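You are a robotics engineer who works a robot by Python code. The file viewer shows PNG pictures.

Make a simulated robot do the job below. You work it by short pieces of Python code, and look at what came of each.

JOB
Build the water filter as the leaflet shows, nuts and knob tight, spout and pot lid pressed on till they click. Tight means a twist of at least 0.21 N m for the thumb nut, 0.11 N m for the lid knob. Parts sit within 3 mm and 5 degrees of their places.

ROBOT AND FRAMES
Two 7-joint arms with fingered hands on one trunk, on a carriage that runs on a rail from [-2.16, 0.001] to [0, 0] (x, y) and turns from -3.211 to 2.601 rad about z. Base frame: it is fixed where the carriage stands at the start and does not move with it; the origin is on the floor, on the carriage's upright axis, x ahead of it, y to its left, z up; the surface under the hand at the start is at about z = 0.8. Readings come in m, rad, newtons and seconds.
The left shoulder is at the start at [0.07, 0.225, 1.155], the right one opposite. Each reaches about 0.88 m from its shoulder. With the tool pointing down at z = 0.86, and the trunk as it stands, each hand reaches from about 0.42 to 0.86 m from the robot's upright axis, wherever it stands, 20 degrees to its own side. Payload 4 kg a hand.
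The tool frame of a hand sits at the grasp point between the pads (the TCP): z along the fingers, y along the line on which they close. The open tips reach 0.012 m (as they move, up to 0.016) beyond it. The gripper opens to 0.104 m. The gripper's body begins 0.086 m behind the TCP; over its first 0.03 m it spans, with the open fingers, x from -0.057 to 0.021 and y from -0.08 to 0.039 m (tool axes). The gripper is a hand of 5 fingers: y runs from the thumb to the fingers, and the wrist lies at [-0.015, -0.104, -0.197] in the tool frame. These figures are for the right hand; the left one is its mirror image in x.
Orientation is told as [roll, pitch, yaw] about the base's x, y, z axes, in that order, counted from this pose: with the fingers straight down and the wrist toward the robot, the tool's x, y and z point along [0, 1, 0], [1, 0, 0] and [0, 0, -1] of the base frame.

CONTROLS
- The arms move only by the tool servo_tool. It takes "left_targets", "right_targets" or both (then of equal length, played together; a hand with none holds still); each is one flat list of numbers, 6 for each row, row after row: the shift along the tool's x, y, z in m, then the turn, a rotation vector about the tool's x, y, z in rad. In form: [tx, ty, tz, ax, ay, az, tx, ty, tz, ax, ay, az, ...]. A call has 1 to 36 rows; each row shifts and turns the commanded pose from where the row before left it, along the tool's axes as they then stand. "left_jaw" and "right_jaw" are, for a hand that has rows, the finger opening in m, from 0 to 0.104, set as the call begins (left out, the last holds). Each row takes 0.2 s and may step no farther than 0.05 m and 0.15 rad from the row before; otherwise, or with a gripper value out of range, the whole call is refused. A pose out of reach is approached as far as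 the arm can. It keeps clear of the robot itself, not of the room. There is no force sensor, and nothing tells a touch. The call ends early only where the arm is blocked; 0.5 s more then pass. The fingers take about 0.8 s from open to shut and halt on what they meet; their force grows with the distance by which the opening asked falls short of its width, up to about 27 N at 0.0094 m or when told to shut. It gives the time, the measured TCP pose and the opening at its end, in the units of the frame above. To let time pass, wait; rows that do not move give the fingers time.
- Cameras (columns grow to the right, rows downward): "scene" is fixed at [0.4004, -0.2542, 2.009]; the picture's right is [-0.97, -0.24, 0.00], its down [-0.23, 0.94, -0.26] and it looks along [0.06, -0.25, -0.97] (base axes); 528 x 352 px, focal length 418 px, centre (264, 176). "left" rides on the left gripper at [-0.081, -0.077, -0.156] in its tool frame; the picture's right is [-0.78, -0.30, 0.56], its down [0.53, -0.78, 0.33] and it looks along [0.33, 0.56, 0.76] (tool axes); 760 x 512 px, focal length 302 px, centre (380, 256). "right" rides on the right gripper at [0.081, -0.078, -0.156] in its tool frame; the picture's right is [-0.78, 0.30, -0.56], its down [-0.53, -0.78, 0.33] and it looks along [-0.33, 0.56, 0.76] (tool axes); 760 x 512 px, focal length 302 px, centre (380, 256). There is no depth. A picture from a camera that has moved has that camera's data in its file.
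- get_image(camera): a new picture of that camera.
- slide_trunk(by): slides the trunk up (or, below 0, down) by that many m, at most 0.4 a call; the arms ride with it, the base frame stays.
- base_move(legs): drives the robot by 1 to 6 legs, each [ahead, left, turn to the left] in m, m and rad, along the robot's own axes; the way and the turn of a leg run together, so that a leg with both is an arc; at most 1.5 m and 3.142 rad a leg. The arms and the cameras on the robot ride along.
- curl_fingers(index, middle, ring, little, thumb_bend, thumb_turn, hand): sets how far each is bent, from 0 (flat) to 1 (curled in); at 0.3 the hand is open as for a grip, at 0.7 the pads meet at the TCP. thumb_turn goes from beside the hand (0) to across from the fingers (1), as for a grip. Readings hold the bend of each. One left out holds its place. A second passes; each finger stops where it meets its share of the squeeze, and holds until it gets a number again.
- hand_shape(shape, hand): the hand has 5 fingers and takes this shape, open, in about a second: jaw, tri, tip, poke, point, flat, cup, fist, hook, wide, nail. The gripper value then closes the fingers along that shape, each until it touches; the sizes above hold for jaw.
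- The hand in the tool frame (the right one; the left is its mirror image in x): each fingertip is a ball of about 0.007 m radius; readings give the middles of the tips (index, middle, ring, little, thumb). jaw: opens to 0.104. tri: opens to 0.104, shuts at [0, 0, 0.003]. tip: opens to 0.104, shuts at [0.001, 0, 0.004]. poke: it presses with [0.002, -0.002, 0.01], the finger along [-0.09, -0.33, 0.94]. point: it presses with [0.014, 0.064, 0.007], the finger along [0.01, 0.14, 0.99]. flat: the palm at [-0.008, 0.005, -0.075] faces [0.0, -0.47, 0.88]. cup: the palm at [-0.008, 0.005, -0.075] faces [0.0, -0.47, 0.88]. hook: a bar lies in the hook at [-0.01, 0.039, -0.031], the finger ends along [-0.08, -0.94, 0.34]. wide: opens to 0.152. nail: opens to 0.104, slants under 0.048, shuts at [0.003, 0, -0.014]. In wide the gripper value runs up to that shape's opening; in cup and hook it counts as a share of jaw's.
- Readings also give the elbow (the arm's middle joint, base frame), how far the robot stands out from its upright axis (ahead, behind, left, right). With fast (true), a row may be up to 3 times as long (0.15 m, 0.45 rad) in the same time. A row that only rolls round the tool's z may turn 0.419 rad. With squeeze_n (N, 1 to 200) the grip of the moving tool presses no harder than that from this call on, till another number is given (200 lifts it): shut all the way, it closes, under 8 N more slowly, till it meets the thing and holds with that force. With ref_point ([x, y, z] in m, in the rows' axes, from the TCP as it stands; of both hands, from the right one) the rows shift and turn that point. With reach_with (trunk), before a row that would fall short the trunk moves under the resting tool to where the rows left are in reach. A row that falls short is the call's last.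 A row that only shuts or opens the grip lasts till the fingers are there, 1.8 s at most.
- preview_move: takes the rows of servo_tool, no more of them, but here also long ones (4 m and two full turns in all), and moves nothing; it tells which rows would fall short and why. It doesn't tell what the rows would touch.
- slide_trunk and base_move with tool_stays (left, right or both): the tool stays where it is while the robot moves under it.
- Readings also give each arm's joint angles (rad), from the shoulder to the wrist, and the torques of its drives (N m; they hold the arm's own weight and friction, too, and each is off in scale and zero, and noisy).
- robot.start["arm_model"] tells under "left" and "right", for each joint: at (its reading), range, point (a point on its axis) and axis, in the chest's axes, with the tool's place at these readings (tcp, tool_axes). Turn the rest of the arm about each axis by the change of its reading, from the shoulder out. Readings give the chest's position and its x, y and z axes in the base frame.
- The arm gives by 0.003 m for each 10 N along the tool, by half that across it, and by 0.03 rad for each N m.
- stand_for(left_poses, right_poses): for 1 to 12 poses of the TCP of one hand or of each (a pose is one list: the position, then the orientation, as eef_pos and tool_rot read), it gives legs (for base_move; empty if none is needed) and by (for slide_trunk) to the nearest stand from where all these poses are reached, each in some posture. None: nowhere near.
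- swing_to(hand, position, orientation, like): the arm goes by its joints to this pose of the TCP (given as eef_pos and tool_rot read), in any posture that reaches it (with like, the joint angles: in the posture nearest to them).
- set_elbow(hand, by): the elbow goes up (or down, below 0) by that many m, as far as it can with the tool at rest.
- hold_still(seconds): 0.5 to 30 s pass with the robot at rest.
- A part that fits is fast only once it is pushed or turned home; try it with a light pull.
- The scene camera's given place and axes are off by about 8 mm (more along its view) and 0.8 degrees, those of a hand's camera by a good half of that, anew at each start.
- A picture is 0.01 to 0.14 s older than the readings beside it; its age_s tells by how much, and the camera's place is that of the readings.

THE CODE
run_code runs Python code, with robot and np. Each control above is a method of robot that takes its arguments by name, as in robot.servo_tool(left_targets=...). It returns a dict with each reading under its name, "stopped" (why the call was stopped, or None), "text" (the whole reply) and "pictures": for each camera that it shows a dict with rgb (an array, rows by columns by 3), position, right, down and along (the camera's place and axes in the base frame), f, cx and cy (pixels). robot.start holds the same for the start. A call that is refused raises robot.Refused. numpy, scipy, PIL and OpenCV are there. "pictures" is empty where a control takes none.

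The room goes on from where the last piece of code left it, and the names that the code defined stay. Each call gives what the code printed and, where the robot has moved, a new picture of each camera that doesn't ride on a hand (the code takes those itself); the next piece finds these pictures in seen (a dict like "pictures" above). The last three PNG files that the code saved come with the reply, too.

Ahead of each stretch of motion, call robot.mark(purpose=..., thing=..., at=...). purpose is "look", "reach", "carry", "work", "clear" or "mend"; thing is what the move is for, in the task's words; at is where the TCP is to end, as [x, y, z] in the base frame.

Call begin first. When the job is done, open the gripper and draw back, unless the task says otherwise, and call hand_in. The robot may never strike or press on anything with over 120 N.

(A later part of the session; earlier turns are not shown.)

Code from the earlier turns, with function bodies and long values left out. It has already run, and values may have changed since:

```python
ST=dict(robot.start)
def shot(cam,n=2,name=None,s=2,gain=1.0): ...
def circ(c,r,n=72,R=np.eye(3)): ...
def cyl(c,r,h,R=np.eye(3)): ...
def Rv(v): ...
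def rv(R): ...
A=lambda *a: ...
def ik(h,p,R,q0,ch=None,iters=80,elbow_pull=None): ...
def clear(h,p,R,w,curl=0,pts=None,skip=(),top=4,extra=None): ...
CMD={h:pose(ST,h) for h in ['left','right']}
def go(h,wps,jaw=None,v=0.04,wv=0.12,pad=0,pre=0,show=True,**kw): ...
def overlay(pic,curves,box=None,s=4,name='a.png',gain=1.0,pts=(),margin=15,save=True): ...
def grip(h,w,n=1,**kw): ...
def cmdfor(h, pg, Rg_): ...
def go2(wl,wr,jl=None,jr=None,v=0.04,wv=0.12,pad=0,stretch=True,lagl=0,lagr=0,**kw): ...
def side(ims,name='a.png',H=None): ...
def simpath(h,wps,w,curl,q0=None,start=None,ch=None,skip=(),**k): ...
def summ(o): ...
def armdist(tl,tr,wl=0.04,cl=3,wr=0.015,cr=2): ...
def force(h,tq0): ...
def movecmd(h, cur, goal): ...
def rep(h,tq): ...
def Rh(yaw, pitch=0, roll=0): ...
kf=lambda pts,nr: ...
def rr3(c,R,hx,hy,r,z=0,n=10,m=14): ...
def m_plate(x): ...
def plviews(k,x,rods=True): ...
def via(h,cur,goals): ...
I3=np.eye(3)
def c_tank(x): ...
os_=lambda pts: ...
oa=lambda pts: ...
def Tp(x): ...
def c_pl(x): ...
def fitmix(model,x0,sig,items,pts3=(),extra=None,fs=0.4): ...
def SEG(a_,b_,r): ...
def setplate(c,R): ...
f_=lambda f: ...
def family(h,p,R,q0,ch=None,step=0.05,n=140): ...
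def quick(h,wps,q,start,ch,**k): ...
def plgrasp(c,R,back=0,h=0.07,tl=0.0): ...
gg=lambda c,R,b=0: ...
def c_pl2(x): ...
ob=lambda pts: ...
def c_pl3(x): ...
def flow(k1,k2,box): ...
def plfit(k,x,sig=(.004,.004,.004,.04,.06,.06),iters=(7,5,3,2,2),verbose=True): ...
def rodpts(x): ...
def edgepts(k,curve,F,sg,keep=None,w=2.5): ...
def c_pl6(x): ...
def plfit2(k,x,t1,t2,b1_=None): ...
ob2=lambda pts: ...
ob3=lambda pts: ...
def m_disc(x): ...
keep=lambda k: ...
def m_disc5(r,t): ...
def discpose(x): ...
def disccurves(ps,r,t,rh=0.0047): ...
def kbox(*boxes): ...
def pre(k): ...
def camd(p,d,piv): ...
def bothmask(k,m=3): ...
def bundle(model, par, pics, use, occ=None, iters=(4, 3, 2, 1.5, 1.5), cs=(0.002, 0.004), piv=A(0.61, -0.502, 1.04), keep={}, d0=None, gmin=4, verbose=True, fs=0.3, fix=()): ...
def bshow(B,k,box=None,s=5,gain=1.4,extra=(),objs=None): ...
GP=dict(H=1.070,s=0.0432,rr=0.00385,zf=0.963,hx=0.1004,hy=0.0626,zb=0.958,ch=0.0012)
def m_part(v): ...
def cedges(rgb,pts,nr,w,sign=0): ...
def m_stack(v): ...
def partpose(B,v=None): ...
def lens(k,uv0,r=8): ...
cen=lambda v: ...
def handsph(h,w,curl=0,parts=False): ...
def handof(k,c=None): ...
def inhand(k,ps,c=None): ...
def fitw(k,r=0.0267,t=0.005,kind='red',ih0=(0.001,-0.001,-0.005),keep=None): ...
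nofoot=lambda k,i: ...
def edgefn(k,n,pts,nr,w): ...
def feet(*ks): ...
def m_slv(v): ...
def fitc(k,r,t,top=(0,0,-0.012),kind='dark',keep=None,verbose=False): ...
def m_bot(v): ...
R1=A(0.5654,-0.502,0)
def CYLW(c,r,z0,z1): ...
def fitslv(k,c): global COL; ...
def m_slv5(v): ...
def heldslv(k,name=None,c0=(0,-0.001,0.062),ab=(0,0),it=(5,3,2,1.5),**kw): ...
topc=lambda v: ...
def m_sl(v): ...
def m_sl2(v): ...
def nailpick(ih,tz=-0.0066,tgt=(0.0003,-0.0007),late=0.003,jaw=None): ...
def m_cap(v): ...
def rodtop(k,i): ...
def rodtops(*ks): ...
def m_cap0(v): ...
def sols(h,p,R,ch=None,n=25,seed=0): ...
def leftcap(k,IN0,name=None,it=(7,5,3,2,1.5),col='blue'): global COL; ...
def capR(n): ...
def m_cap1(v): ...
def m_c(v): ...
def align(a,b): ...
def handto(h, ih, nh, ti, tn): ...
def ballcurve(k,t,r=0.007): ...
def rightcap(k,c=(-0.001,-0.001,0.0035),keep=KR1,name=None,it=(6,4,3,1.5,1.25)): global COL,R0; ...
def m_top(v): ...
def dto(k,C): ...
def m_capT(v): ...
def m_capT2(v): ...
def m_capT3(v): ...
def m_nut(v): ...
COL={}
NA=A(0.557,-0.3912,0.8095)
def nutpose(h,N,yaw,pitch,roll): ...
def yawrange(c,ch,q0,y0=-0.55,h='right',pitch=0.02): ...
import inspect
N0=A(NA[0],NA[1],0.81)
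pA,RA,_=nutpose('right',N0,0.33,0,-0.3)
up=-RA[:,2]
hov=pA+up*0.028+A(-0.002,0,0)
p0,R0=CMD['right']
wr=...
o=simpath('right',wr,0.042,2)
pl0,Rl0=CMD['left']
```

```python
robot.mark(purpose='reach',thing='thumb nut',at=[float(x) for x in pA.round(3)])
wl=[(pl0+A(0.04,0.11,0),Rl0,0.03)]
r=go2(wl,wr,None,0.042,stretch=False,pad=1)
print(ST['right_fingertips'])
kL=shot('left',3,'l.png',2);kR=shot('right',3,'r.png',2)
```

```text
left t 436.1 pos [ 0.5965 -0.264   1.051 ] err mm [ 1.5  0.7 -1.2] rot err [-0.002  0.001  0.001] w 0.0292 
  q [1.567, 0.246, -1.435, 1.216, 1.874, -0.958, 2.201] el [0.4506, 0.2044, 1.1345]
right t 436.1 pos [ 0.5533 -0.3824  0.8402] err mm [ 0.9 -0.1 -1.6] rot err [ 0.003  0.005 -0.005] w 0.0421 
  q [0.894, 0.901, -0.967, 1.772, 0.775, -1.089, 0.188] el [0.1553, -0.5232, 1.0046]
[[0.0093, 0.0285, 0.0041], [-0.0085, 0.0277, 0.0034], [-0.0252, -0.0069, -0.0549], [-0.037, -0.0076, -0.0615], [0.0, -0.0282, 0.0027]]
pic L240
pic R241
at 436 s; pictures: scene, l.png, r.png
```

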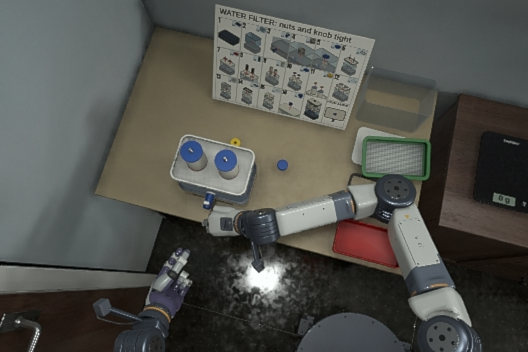

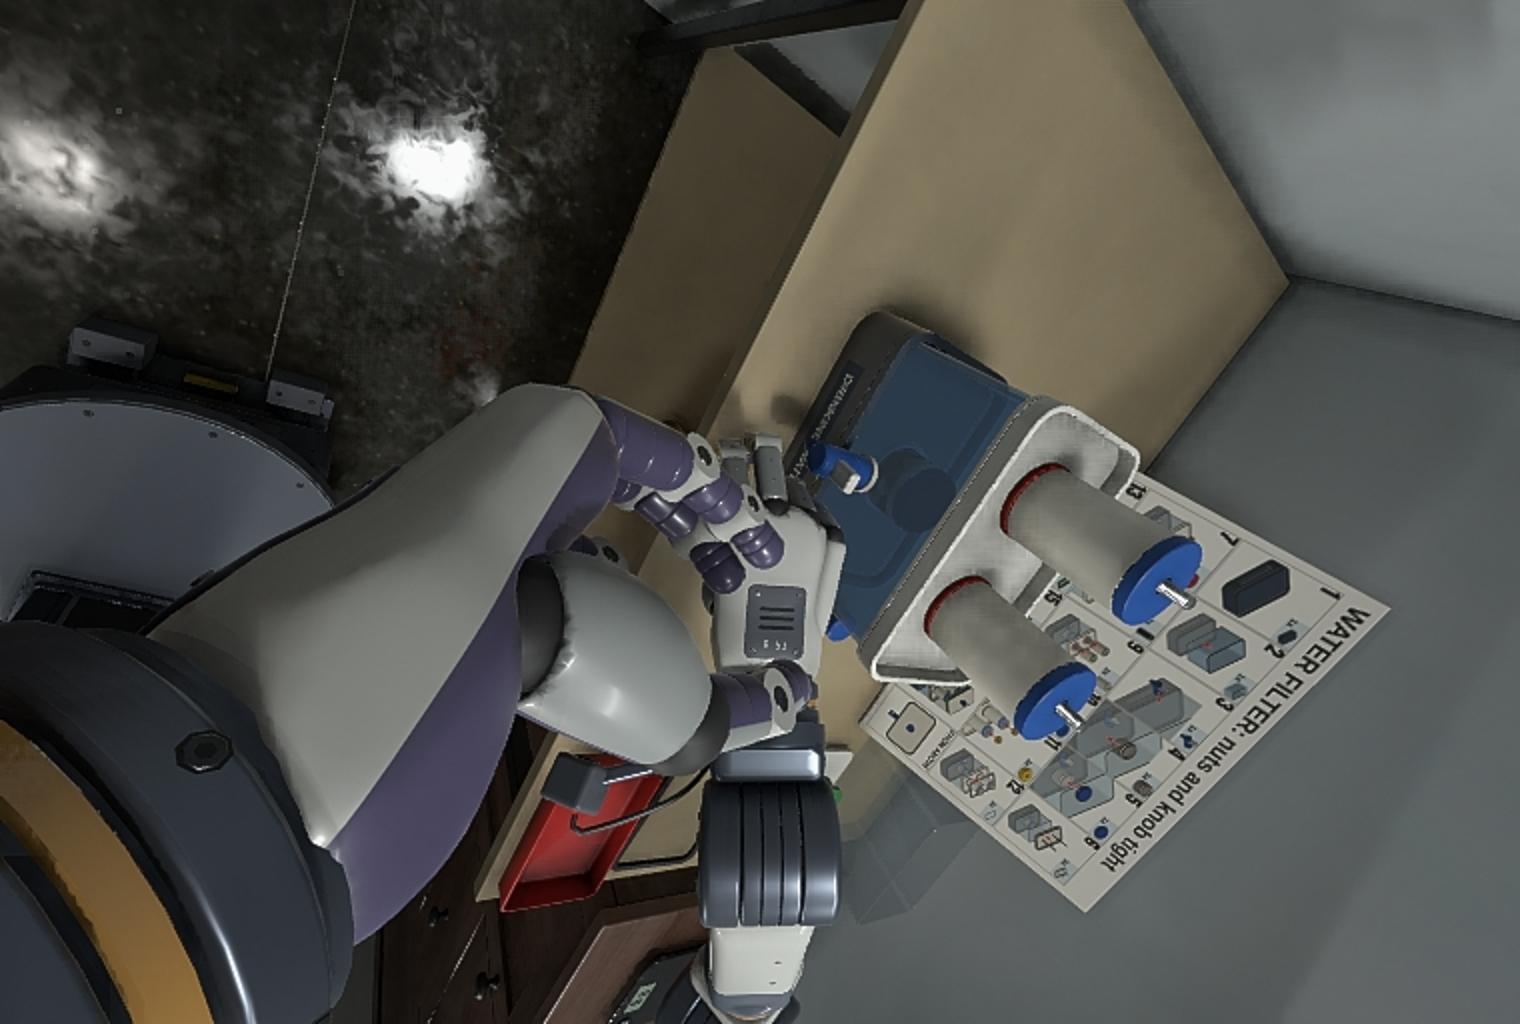

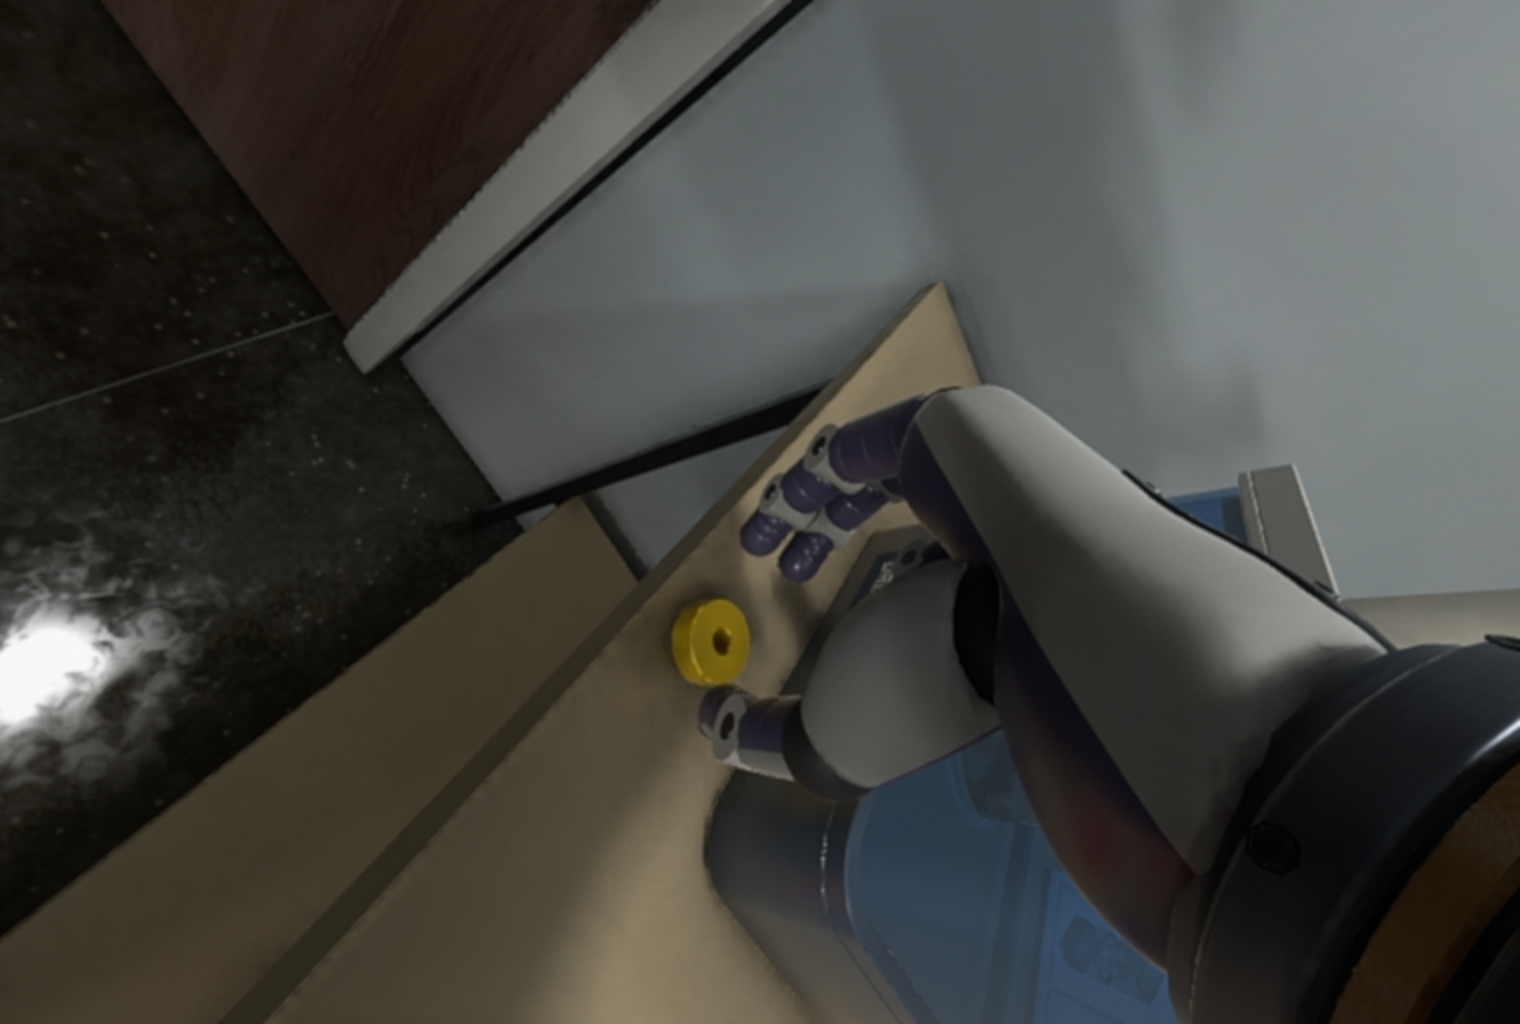

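```python
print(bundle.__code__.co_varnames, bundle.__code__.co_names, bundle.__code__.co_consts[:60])
cv=disccurves((A(NA[0],NA[1],0.8095),I3),0.015,0.009,0.0043)
ims=[overlay(k,cv,save=False,gain=1.5) for k in ['R241','R239','L238']]
side(ims,'a.png',600)
```

```text
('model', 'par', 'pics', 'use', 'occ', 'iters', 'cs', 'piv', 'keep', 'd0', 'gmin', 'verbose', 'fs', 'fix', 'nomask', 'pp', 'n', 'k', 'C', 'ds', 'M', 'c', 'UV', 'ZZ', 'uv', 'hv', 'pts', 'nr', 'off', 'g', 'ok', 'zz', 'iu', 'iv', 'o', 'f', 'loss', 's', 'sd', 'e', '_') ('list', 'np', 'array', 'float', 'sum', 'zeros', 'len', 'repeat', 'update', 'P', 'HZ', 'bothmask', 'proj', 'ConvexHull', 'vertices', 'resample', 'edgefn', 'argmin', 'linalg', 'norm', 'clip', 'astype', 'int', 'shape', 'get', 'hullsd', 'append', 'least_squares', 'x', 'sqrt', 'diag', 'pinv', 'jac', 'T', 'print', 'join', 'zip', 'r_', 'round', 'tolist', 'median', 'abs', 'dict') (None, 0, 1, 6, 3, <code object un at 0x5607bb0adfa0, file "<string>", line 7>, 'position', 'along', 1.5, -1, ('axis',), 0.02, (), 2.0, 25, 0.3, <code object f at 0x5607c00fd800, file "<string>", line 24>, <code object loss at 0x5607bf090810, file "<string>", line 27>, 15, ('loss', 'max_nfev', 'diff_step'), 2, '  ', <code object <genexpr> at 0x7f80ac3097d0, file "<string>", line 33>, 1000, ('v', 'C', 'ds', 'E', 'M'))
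at 436 s; pictures: a.png
```

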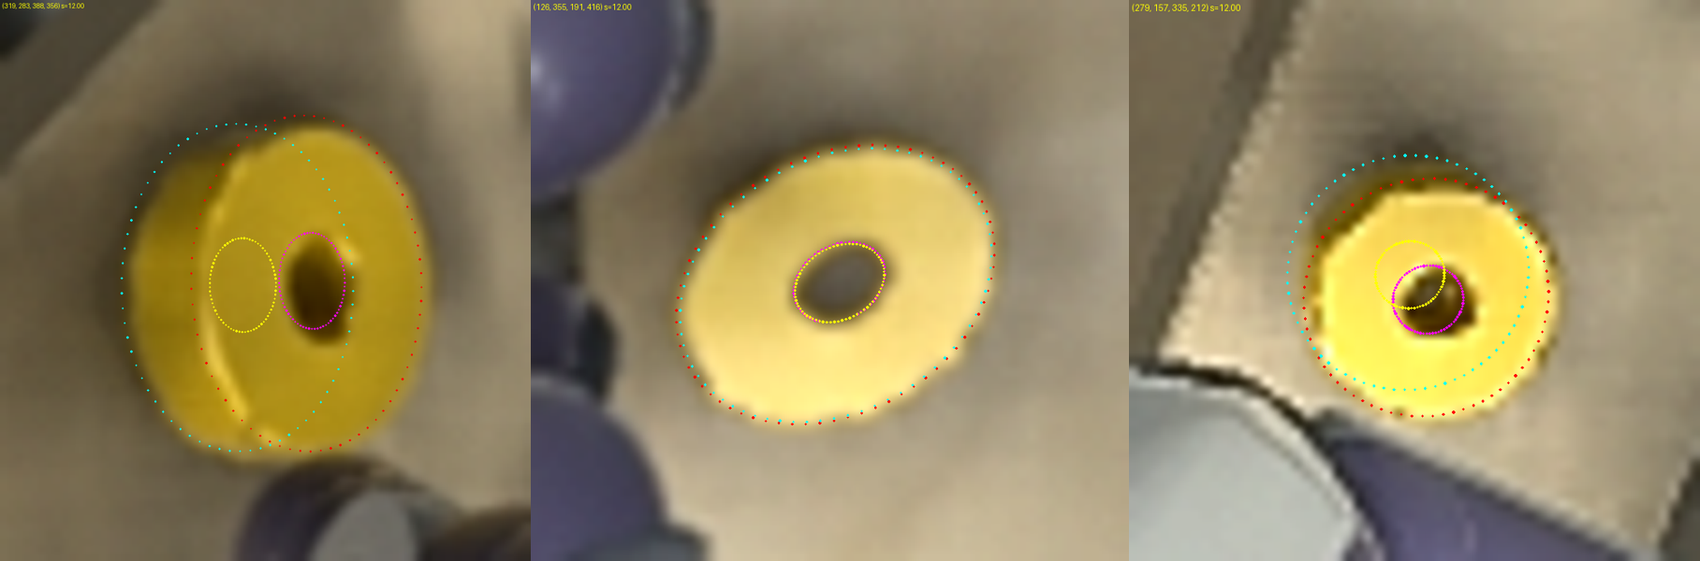

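```python
par=dict(x=(NA[0],0.003),y=(NA[1],0.003),zt=(0.814,0.002),t=(0.009,0.002),r=(0.015,0.001),ri=(0.0043,0.001))
COL['part']='yellow'
try:
    B=bundle(m_nut,par,['R241','R239'],{'R241':['part','nh'],'R239':['part','nh']},{},cs=(0.0005,0.001),piv=A(NA[0],NA[1],0.81))
    print(B['v'])
except Exception as e:
    import traceback;traceback.print_exc()
def sweep(N0):
    out=[]
    for x,y,yaw,roll in [(0,0,0.33,-0.3),(-0.02,0,0.2,-0.27),(-0.04,-0.001,0.05,-0.2),(-0.06,-0.003,-0.05,-0.1),(-0.08,-0.005,-0.05,0.0)]:
        p,R,_=nutpose('right',N0+A(x,y,0),yaw,0,roll);out.append((p+A(0,0,0.002),R,0.012))
    return out
sw=sweep(N0)
o=simpath('right',sw,0.034,2,skip=('table','nutA'));summ(o);print([t[5] for t in o])
```

```text
x=0.5566±0.0009  y=-0.3917±0.0008  zt=0.8151±0.0015  t=0.0093±0.0004  r=0.0147±0.0001  ri=0.0044±0.0001
{'R241': [0.2, 0.2, -0.1, -0.0, 0.2, -0.0], 'R239': [-0.2, -0.2, 0.1, -0.0, -0.0, 0.0]} [('R241', 'part', 70, 0.19), ('R241', 'nh', 24, 0.27), ('R239', 'part', 66, 0.14), ('R239', 'nh', 24, 0.12)]
{'x': np.float64(0.5565723678674753), 'y': np.float64(-0.3916597893978099), 'zt': np.float64(0.815107323261025), 't': np.float64(0.009346653021705606), 'r': np.float64(0.014670370740891019), 'ri': np.float64(0.0044387445864844275)}
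n 11 min clear (1, 'little', 'base') maxerr 0.0 max dq 0.09 q4max 1.95 end q [ 0.65  1.1  -0.84  1.95  0.79 -1.04  0.66] el [ 0.08 -0.55  1.01] min el z 0.993
[(10, 'ring', 'spout'), (8, 'ring', 'spout'), (6, 'ring', 'spout'), (9, 'little', 'base'), (8, 'little', 'base'), (5, 'little', 'base'), (2, 'little', 'base'), (1, 'little', 'base'), (4, 'little', 'base'), (9, 'little', 'base'), (14, 'ring', 'base')]
at 436 s; pictures: none, as the robot has not moved
```

```python
N0=A(0.5566,-0.3917,0.81)
def sweep(N0):
    out=[]
    for x,y,yaw,roll in [(-0.001,0.0005,0.33,-0.3),(-0.02,0.001,0.18,-0.28),(-0.04,0.001,0.05,-0.25),(-0.06,-0.001,0,-0.17),(-0.08,-0.003,0,0.0)]:
        p,R,_=nutpose('right',N0+A(x,y,0),yaw,0,roll);out.append((p+A(-0.0009,0,0.0025),R,0.012,0.09))
    return out
sw=sweep(N0)
o=simpath('right',sw,0.034,2,skip=('table','nutA'));summ(o);print([t[5] for t in o])
assert min(t[5][0] for t in o)>=5
tq0=ST['right_joint torques']
r=go('right',sw[:1],show=False);rep('right',tq0)
robot.mark(purpose='work',thing='thumb nut (slide it clear of the spout)',at=[float(x) for x in sw[-1][0].round(3)])
r=go('right',sw[1:],jaw=0.034,pad=1);rep('right',tq0)
print(ST['right_fingertips'])
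kR=shot('right',3,'r.png',2);kL=shot('left',2,'l.png',2)
```

```text
n 11 min clear (5, 'little', 'base') maxerr 0.0 max dq 0.11 q4max 1.95 end q [ 0.66  1.11 -0.84  1.95  0.83 -1.01  0.6 ] el [ 0.08 -0.55  1.01] min el z 0.991
[(11, 'ring', 'spout'), (9, 'ring', 'spout'), (8, 'ring', 'spout'), (9, 'little', 'base'), (9, 'little', 'base'), (7, 'little', 'base'), (6, 'little', 'base'), (5, 'little', 'base'), (8, 'little', 'base'), (11, 'little', 'base'), (16, 'little', 'base')]
pos [ 0.5565 -0.3891  0.8163] err [ 1.3  0.8 -1.3] rot [ 0.002  0.002 -0.005] F [ 1.7 -0.4 -0.8] w 0.0421
right t 440.0 pos [ 0.4778 -0.3942  0.8152] err mm [1.2 0.5 0.1] rot err [-0.    -0.003 -0.005] w 0.0348 
  q [0.665, 1.098, -0.852, 1.939, 0.82, -1.016, 0.607] el [0.082, -0.5484, 1.0134] chest z 1.1362 
  tq [10.7, 8.76, 6.34, 3.66, -0.38, 0.88, 0.06]
pos [ 0.4778 -0.3942  0.8152] err [1.2 0.5 0.1] rot [-0.    -0.003 -0.005] F [10.4  2.3 -1.9] w 0.0348
[[0.0094, 0.0238, 0.0041], [-0.0088, 0.0243, 0.004], [-0.0254, -0.0075, -0.0555], [-0.0362, -0.0076, -0.0615], [0.0003, -0.0256, 0.0028]]
pic R242
pic L243
at 440 s; pictures: scene, r.png, l.png
```

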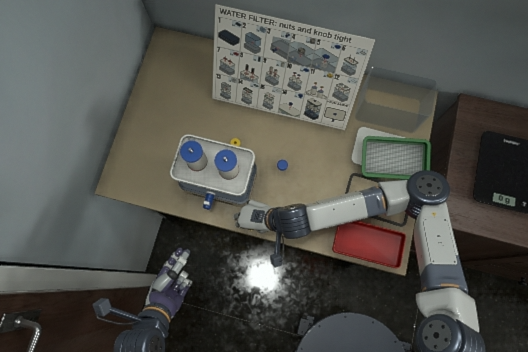

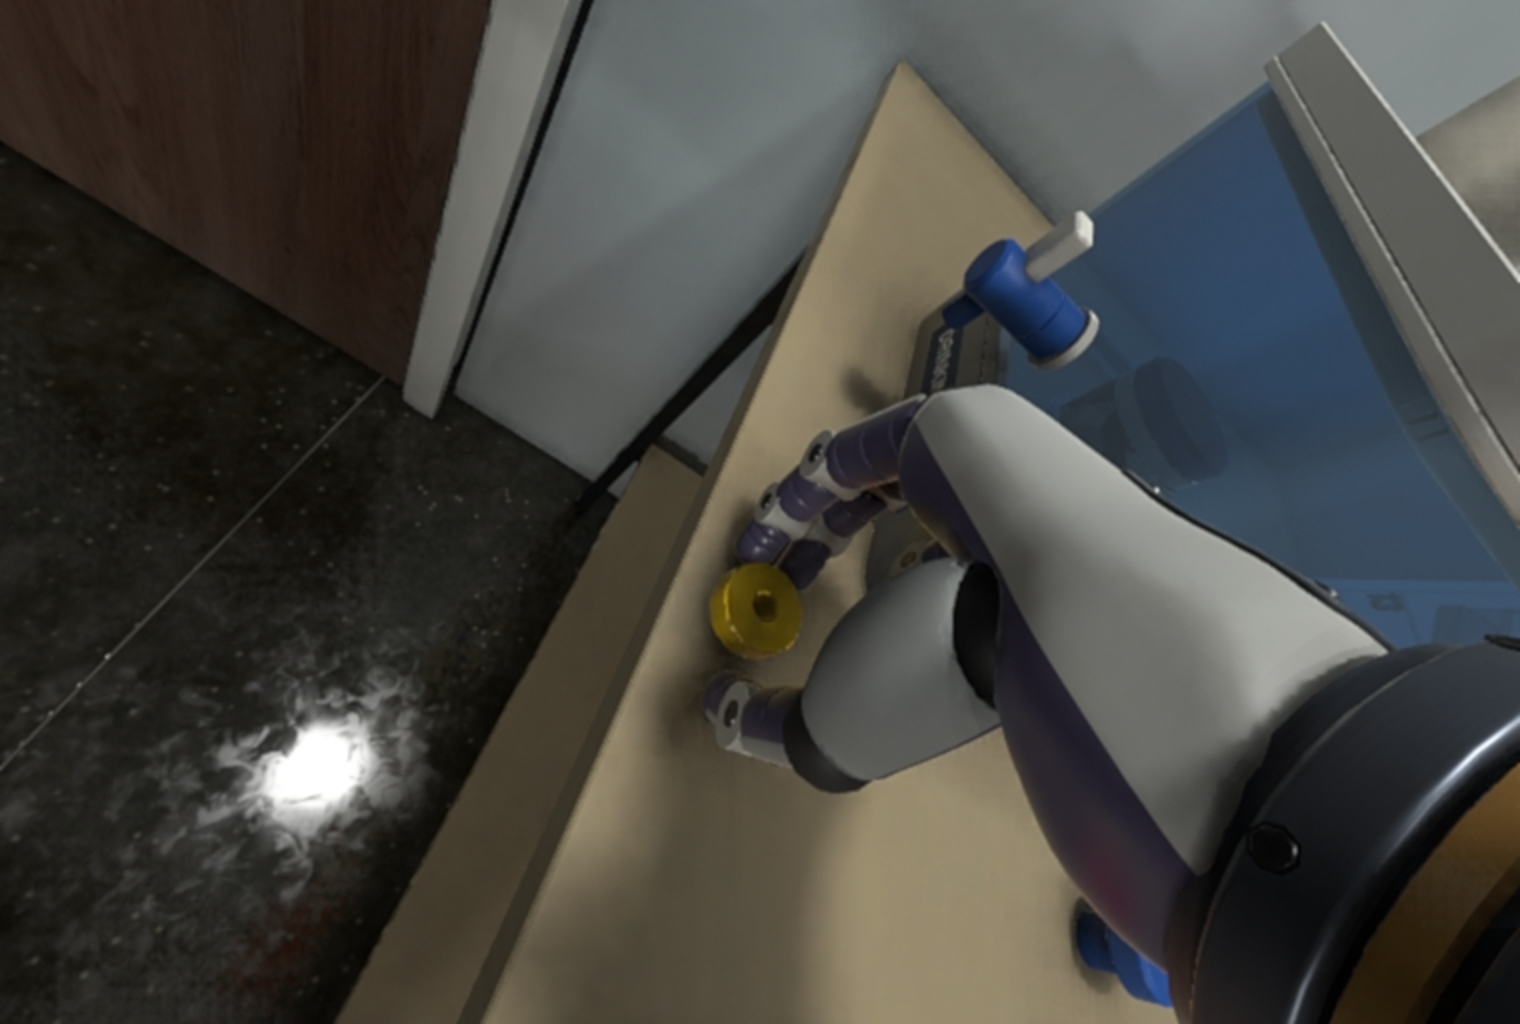

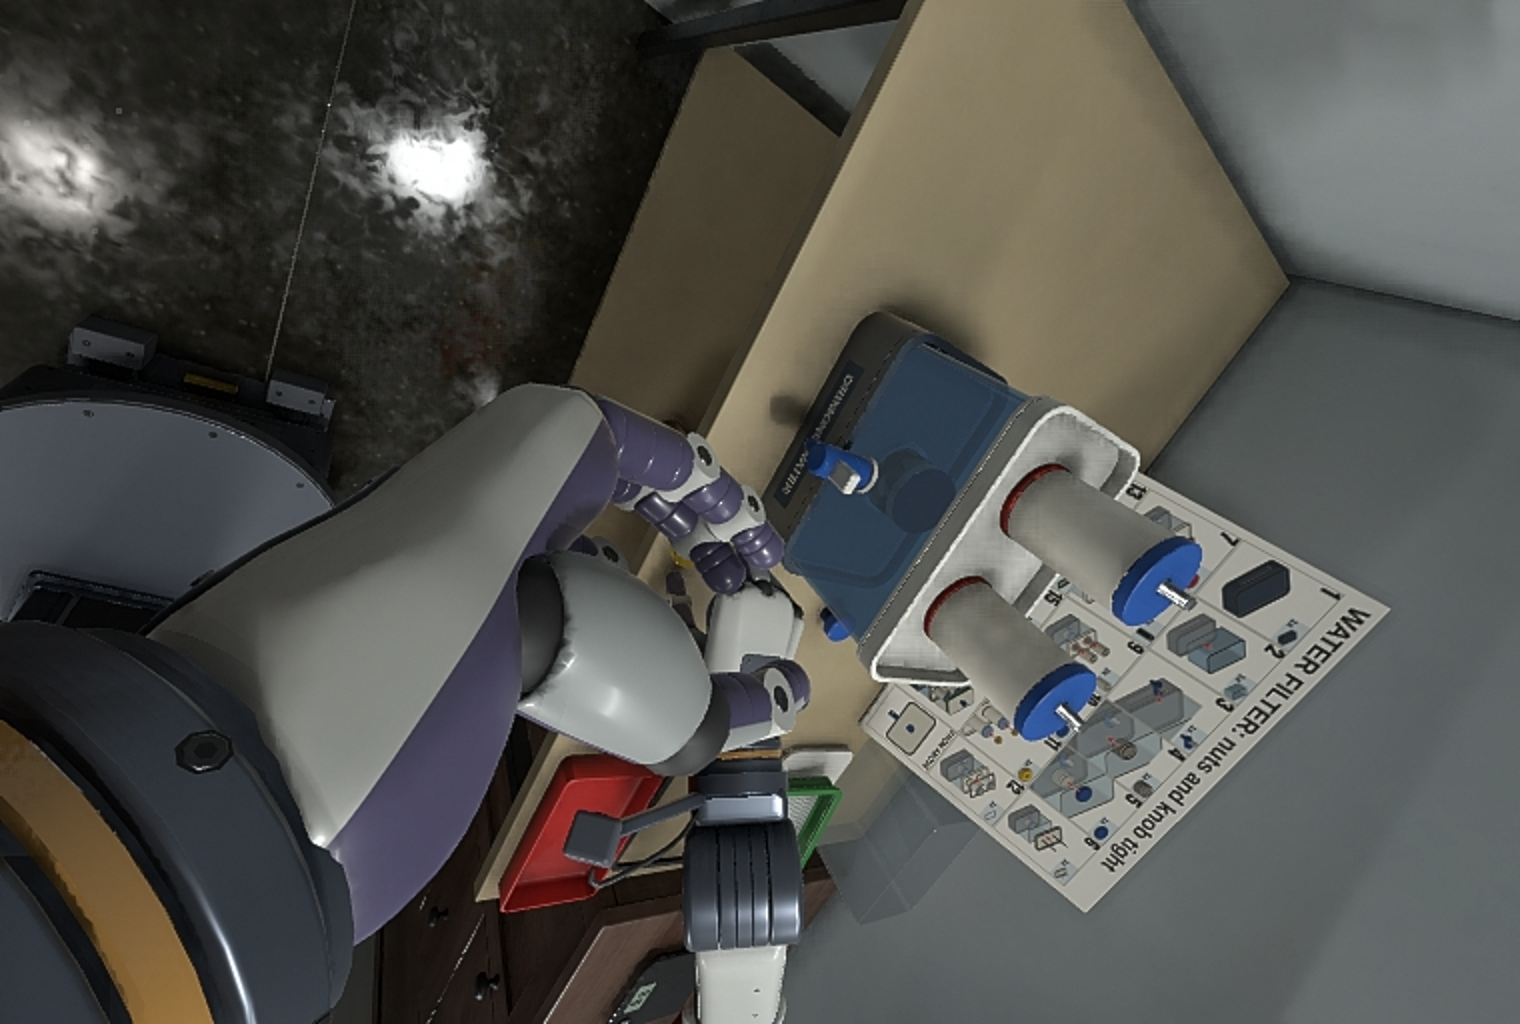

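```python
robot.mark(purpose='reach',thing='thumb nut',at=[0.478,-0.394,0.813])
p,R=CMD['right']
r=go('right',[(p+A(0,0,-0.0024),R)],show=False)
r=grip('right',0.0,squeeze_n=6)
kR=shot('right',3)
NT=0.0093;NRAD=0.0147
def m_nut5(v):
    c=A(v['x'],v['y'],v['z']);R=Rv(A(v['a'],v['b'],0))
    return dict(part=cyl(c,NRAD,NT,R),ntop=circ(c+R[:,2]*NT/2,NRAD-0.0003,R=R),nh=circ(c+R[:,2]*NT/2,0.0044,R=R))
def fitnut(k,c0,R0=I3,sig=(0.002,0.002,0.002,0.1,0.1),show=True):
    a=rv(align(A(0,0,1),R0[:,2])) if R0 is not I3 else np.zeros(3)
    par=dict(x=(c0[0],sig[0]),y=(c0[1],sig[1]),z=(c0[2],sig[2]),a=(a[0],sig[3]),b=(a[1],sig[4]))
    B=bundle(m_nut5,par,[k],{k:['part','nh']},{},cs=(1e-5,1e-5),piv=A(*c0),verbose=show)
    return B
p,R=handof(kR)
B=fitnut(kR,A(p[0]-0.001,p[1],0.8098),sig=(0.002,0.002,0.001,0.05,0.05))
ih=inhand(kR,partpose(B));print('in hand',ih[0]*1000,ih[1][:,2])
side([bshow(B,kR,objs=['part'],gain=1.8)],'a.png',700)
```

```text
right t 441.6 pos [ 0.4779 -0.3938  0.8122] err mm [ 1.3  0.9 -0.5] rot err [-0.    -0.001 -0.003] w 0.0218 
  q [0.663, 1.094, -0.853, 1.937, 0.819, -1.016, 0.607] el [0.0806, -0.5482, 1.0117] chest z 1.1362 
  tq [10.09, 8.51, 5.47, 2.9, -0.41, 0.85, 0.04]
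  tips [[0.0092, 0.0164, 0.0037], [-0.0078, 0.0168, 0.0042], [-0.025, -0.0077, -0.0578], [-0.0366, -0.0076, -0.064], [-0.0005, -0.0205, 0.0028]] [0.62, 0.62, 0.96, 0.97, 0.61, 1.0]
pic R244
x=0.4766±0.0007  y=-0.3932±0.0006  z=0.8091±0.0012  a=0.0877±0.0297  b=-0.0747±0.0485
{'R244': [0.0, 0.0, 0.0, -0.0, 0.0, 0.0]} [('R244', 'part', 48, 0.19), ('R244', 'nh', 21, 0.41)]
in hand [-0.0321 -1.1743  3.4116] [-0.0891 -0.0563 -0.9944]
at 442 s; pictures: scene, a.png
```

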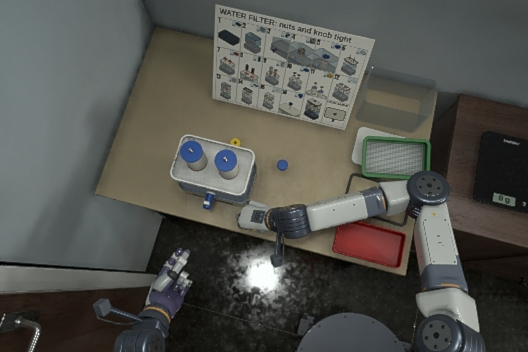

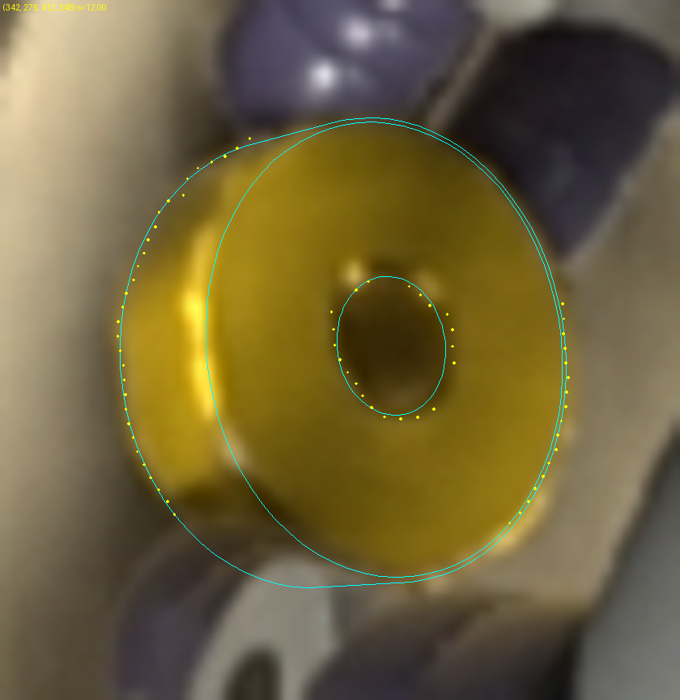

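```python
IN=A(0,-0.0012,0.0034)
def nutto(c,yaw,pitch=0.02,roll=0,IN_=None):
    R=Rh(yaw,pitch,roll);return np.array(c)-R@(IN if IN_ is None else IN_),R
p,R=CMD['right']
hv=nutto(A(R1[0]-0.0015,R1[1],1.084),1.1)
wps=[(p+A(0,0,0.016),R,0.008),(p+A(-0.005,-0.004,0.05),R,0.02),(A(0.455,-0.42,0.97),Rh(0.25,0.02)),(A(0.475,-0.455,1.075),Rh(0.6,0.02)),(A(0.53,-0.49,1.105),Rh(0.95,0.02),0.03),(hv[0]+A(0,0,0.012),hv[1],0.02),hv+(0.012,)]
o=simpath('right',wps,0.022,2,skip=('table','nutA'));summ(o);print([t[5] for t in o])
q=o[-1][2]
for yaw in np.arange(1.3,-1.31,-0.2):
    pp,RR=nutto(A(R1[0],R1[1],1.062),yaw);q,ep,er,pts=ik('right',pp,RR,q,None);print(round(yaw,1),q.round(2),round(ep,4),pts[3].round(2),clear('right',pp,RR,0.04,2,pts,('core1','rod1'),1))
print([j['range'] for j in robot.start['arm_model']['right']['joints']] if 'joints' in robot.start['arm_model']['right'] else robot.start['arm_model']['right'].keys())
```

```text
n 16 min clear (14, 'ring', 'plate') maxerr 0.0 max dq 0.24 q4max 2.01 end q [ 1.63  0.68 -0.94  0.63  1.71 -1.82 -1.22] el [ 0.26 -0.49  1.16] min el z 1.016
[(16, 'little', 'base'), (17, 'little', 'base'), (22, 'little', 'tank'), (19, 'palm', 'plate'), (14, 'ring', 'plate'), (18, 'ring', 'plate'), (27, 'middle', 'plate'), (35, 'middle', 'plate'), (42, 'little', 'core1'), (54, 'middle', 'core1'), (41, 'middle', 'core1'), (36, 'middle', 'core1'), (33, 'middle', 'rod1'), (25, 'middle', 'rod1'), (23, 'thumb', 'rod1'), (14, 'thumb', 'rod1')]
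1.3 [ 1.68  0.57 -1.02  0.36  1.72 -1.91 -1.53] 0.0001 [ 0.28 -0.46  1.18] [(40, 'middle', 'core2')]
1.1 [ 1.6   0.71 -1.    0.67  1.77 -1.77 -1.23] 0.0 [ 0.25 -0.49  1.15] [(35, 'middle', 'core2')]
0.9 [ 1.55  0.81 -0.99  0.86  1.76 -1.64 -0.98] 0.0 [ 0.22 -0.51  1.14] [(30, 'middle', 'core2')]
0.7 [ 1.52  0.88 -1.    1.02  1.72 -1.52 -0.74] 0.0 [ 0.2  -0.53  1.13] [(25, 'middle', 'core2')]
0.5 [ 1.5   0.94 -1.02  1.16  1.65 -1.42 -0.49] 0.0 [ 0.19 -0.54  1.13] [(22, 'middle', 'core2')]
0.3 [ 1.5   0.98 -1.05  1.27  1.55 -1.35 -0.24] 0.0 [ 0.17 -0.54  1.13] [(20, 'middle', 'core2')]
0.1 [ 1.51  1.01 -1.09  1.36  1.42 -1.32  0.03] 0.0 [ 0.17 -0.55  1.13] [(21, 'middle', 'core2')]
-0.1 [ 1.53  1.01 -1.12  1.43  1.3  -1.34  0.29] 0.0 [ 0.16 -0.55  1.14] [(23, 'middle', 'core2')]
-0.3 [ 1.55  1.   -1.15  1.48  1.17 -1.39  0.53] 0.0 [ 0.17 -0.54  1.14] [(23, 'index', 'core2')]
-0.5 [ 1.56  0.98 -1.18  1.51  1.07 -1.47  0.76] 0.0 [ 0.18 -0.54  1.14] [(25, 'index', 'core2')]
-0.7 [ 1.58  0.94 -1.21  1.51  0.98 -1.58  0.96] 0.0 [ 0.19 -0.53  1.15] [(28, 'index', 'core2')]
-0.9 [ 1.61  0.89 -1.25  1.48  0.92 -1.69  1.14] 0.0 [ 0.2  -0.53  1.15] [(32, 'index', 'core2')]
-1.1 [ 1.64  0.84 -1.3   1.43  0.89 -1.79  1.32] 0.0 [ 0.22 -0.52  1.16] [(37, 'index', 'core2')]
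-1.3 [ 1.67  0.78 -1.35  1.36  0.89 -1.88  1.48] 0.0 [ 0.23 -0.5   1.17] [(42, 'index', 'core2')]
dict_keys(['at', 'range', 'point', 'axis', 'slides', 'tcp', 'tool_axes'])
at 442 s; pictures: none, as the robot has not moved
```

```python
hv=nutto(A(R1[0]-0.0015,R1[1],1.084),1.0)
robot.mark(purpose='carry',thing='thumb nut',at=[float(x) for x in hv[0].round(3)])
p,R=CMD['right']
wps=[(p+A(0,0,0.016),R,0.008),(p+A(-0.012,-0.008,0.05),R,0.02),(A(0.447,-0.42,0.97),Rh(0.25,0.02)),(A(0.47,-0.455,1.075),Rh(0.55,0.02)),(A(0.53,-0.49,1.105),Rh(0.88,0.02),0.03),(hv[0]+A(0,0,0.012),hv[1],0.02),hv+(0.012,)]
r=go('right',wps[:1]);print(ST['right_fingertips'])
k=shot('right',1)
c0=handof(k)[0]+handof(k)[1]@IN
B=fitnut(k,c0,sig=(0.001,0.001,0.002,0.1,0.1))
ih=inhand(k,partpose(B));print('in hand',ih[0]*1000,ih[1][:,2])
side([bshow(B,k,objs=['part'],gain=1.8)],'a.png',600)
if abs(ST['right_gripper_width']-0.0218)<0.002 and abs(ih[0][2]-0.0034)<0.002:
    r=go('right',wps[1:],pad=1);print(ST['right_fingertips'])
    kR=shot('right',3,'r.png',2);kL=shot('left',4,'l.png',2)
```

```text
right t 442.4 pos [ 0.4778 -0.3943  0.8258] err mm [ 1.2  0.4 -2.9] rot err [-0.002 -0.001 -0.005] w 0.0206 
  q [0.682, 1.105, -0.841, 1.955, 0.841, -1.044, 0.604] el [0.0815, -0.5455, 1.0151] chest z 1.1362 
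  tq [11.7, 7.79, 6.39, 3.16, -0.23, 0.73, -0.02]
[[0.0092, 0.0164, 0.0037], [-0.0093, 0.0182, 0.0044], [-0.0245, -0.0073, -0.0627], [-0.0354, -0.007, -0.0697], [-0.0005, -0.0205, 0.0028]]
pic R245
x=0.4770±0.0008  y=-0.3931±0.0007  z=0.8225±0.0014  a=0.0545±0.0300  b=-0.0754±0.0504
{'R245': [-0.0, 0.0, 0.0, -0.0, 0.0, -0.0]} [('R245', 'part', 46, 0.15), ('R245', 'nh', 21, 0.36)]
in hand [-0.4904 -0.9469  3.6998] [-0.0576 -0.0547 -0.9968]
right t 446.0 pos [ 0.5666 -0.4999  1.0855] err mm [ 2.1  1.1 -1.9] rot err [ 0.002  0.003 -0.002] w 0.0196 
  q [1.541, 0.681, -0.726, 0.717, 1.541, -1.819, -1.096] el [0.2526, -0.4878, 1.1424] chest z 1.1362 
  tq [18.38, 1.07, 3.14, 4.52, 0.67, 0.51, 0.1]
[[0.0091, 0.0153, 0.0039], [-0.0095, 0.0173, 0.0039], [-0.0257, -0.0057, -0.0628], [-0.0364, -0.0064, -0.0688], [-0.0001, -0.0211, 0.0035]]
pic R246
pic L247
at 446 s; pictures: scene, a.png, r.png, l.png
```

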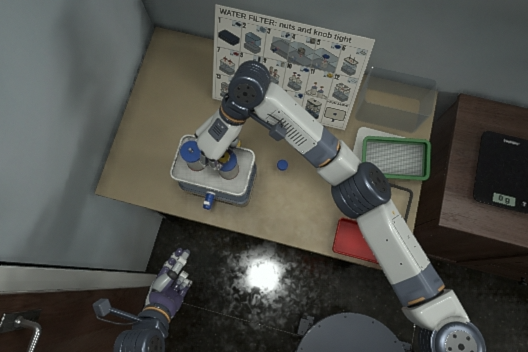

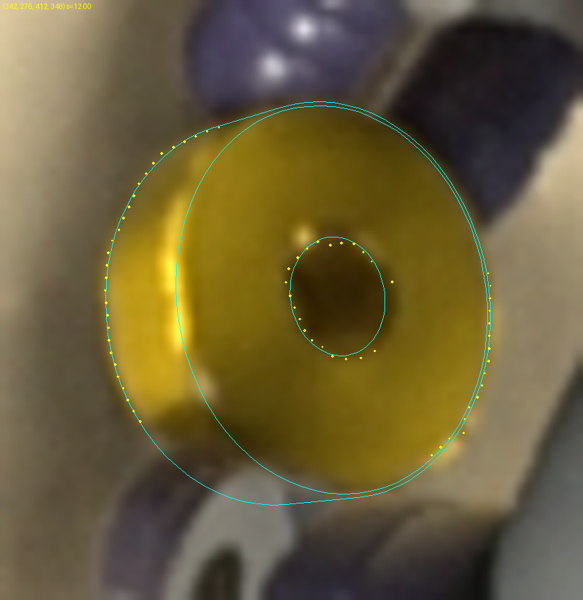

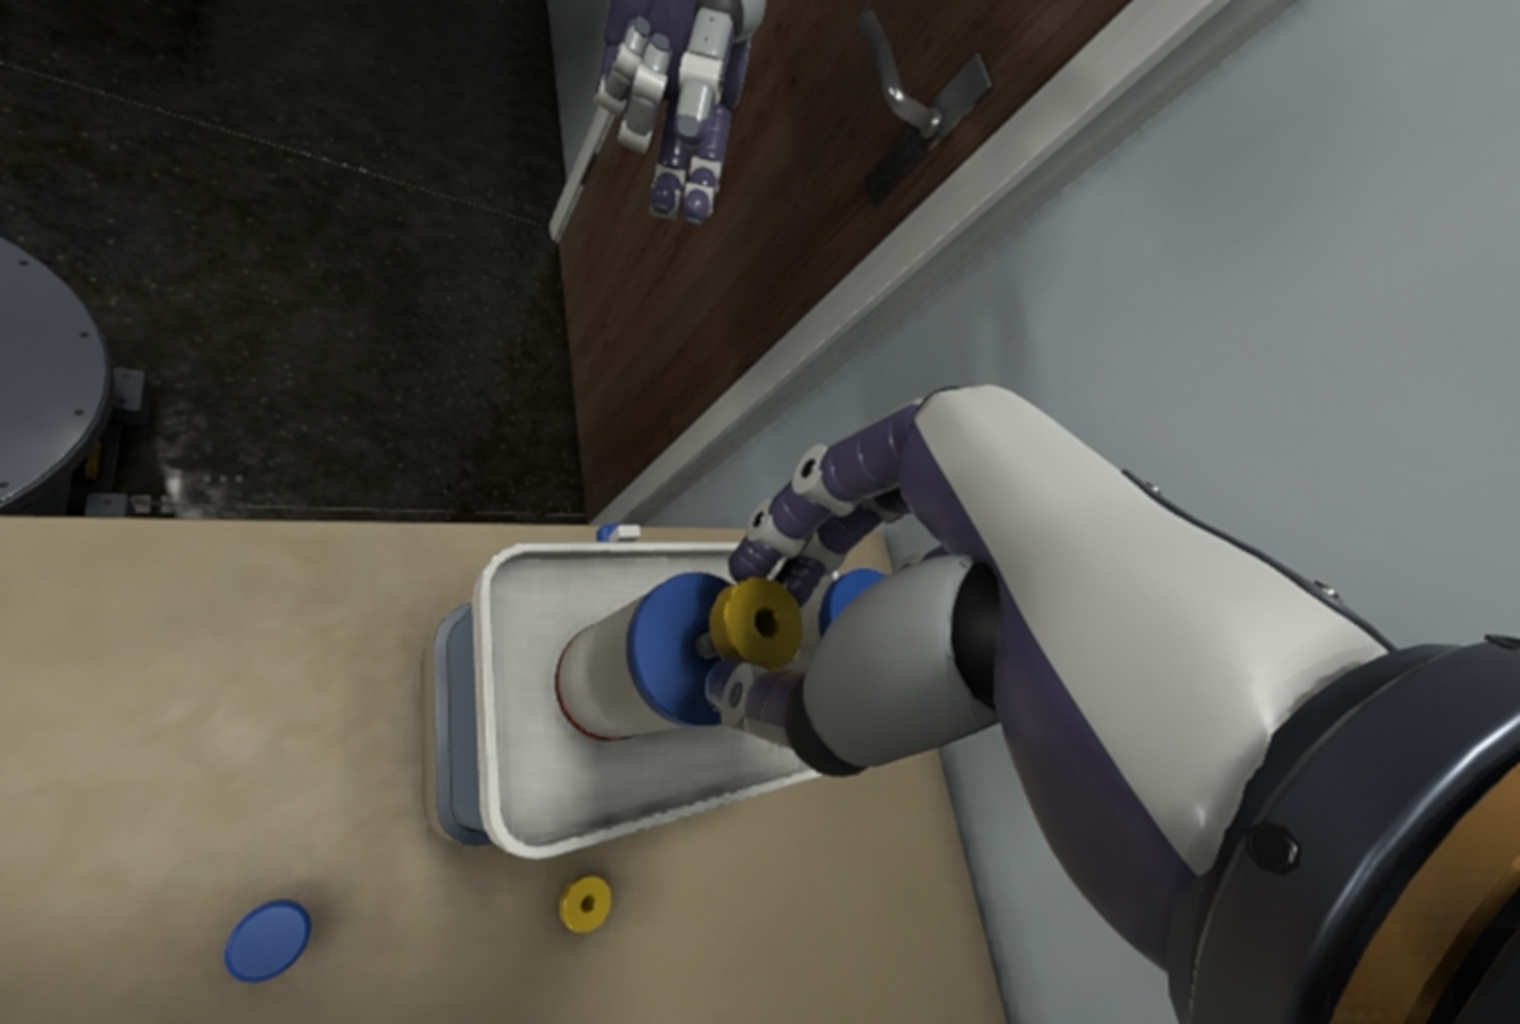

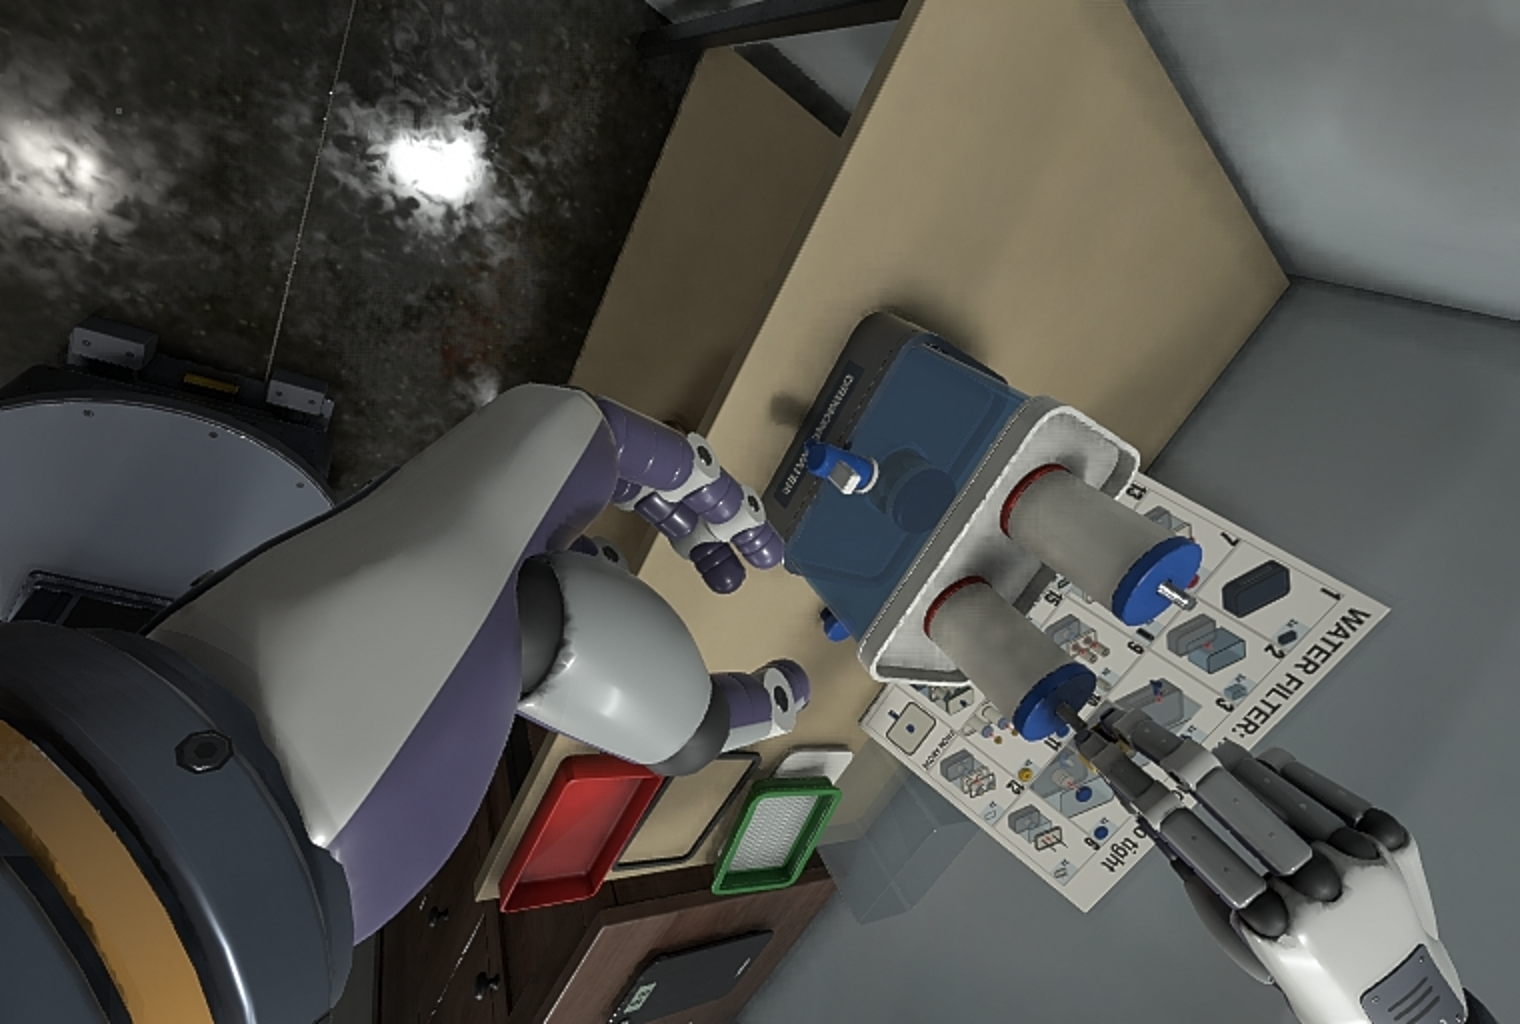

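```python
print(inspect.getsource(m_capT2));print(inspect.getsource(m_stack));print(GP)
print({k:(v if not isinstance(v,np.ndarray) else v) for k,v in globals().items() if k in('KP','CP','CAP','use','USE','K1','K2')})
ims=[overlay(kR,[],box=(300,260,460,380),s=6,save=False,gain=1.6),overlay(kL,[],box=(490,310,610,420),s=7,save=False,gain=1.8)]
side(ims,'a.png',720)
```

```text
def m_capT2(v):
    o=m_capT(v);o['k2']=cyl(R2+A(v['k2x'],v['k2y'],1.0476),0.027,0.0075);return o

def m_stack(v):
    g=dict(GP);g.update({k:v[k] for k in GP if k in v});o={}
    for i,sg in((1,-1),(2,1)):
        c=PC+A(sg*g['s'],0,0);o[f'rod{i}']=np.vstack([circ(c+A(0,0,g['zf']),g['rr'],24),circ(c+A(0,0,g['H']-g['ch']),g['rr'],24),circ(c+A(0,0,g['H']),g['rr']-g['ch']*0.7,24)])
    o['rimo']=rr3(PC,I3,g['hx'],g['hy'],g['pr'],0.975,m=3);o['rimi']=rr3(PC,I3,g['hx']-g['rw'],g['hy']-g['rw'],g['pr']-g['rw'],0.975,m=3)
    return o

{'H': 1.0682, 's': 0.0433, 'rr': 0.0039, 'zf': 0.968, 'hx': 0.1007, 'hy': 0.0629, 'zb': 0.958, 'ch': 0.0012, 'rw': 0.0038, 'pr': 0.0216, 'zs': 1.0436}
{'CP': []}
at 446 s; pictures: a.png
```

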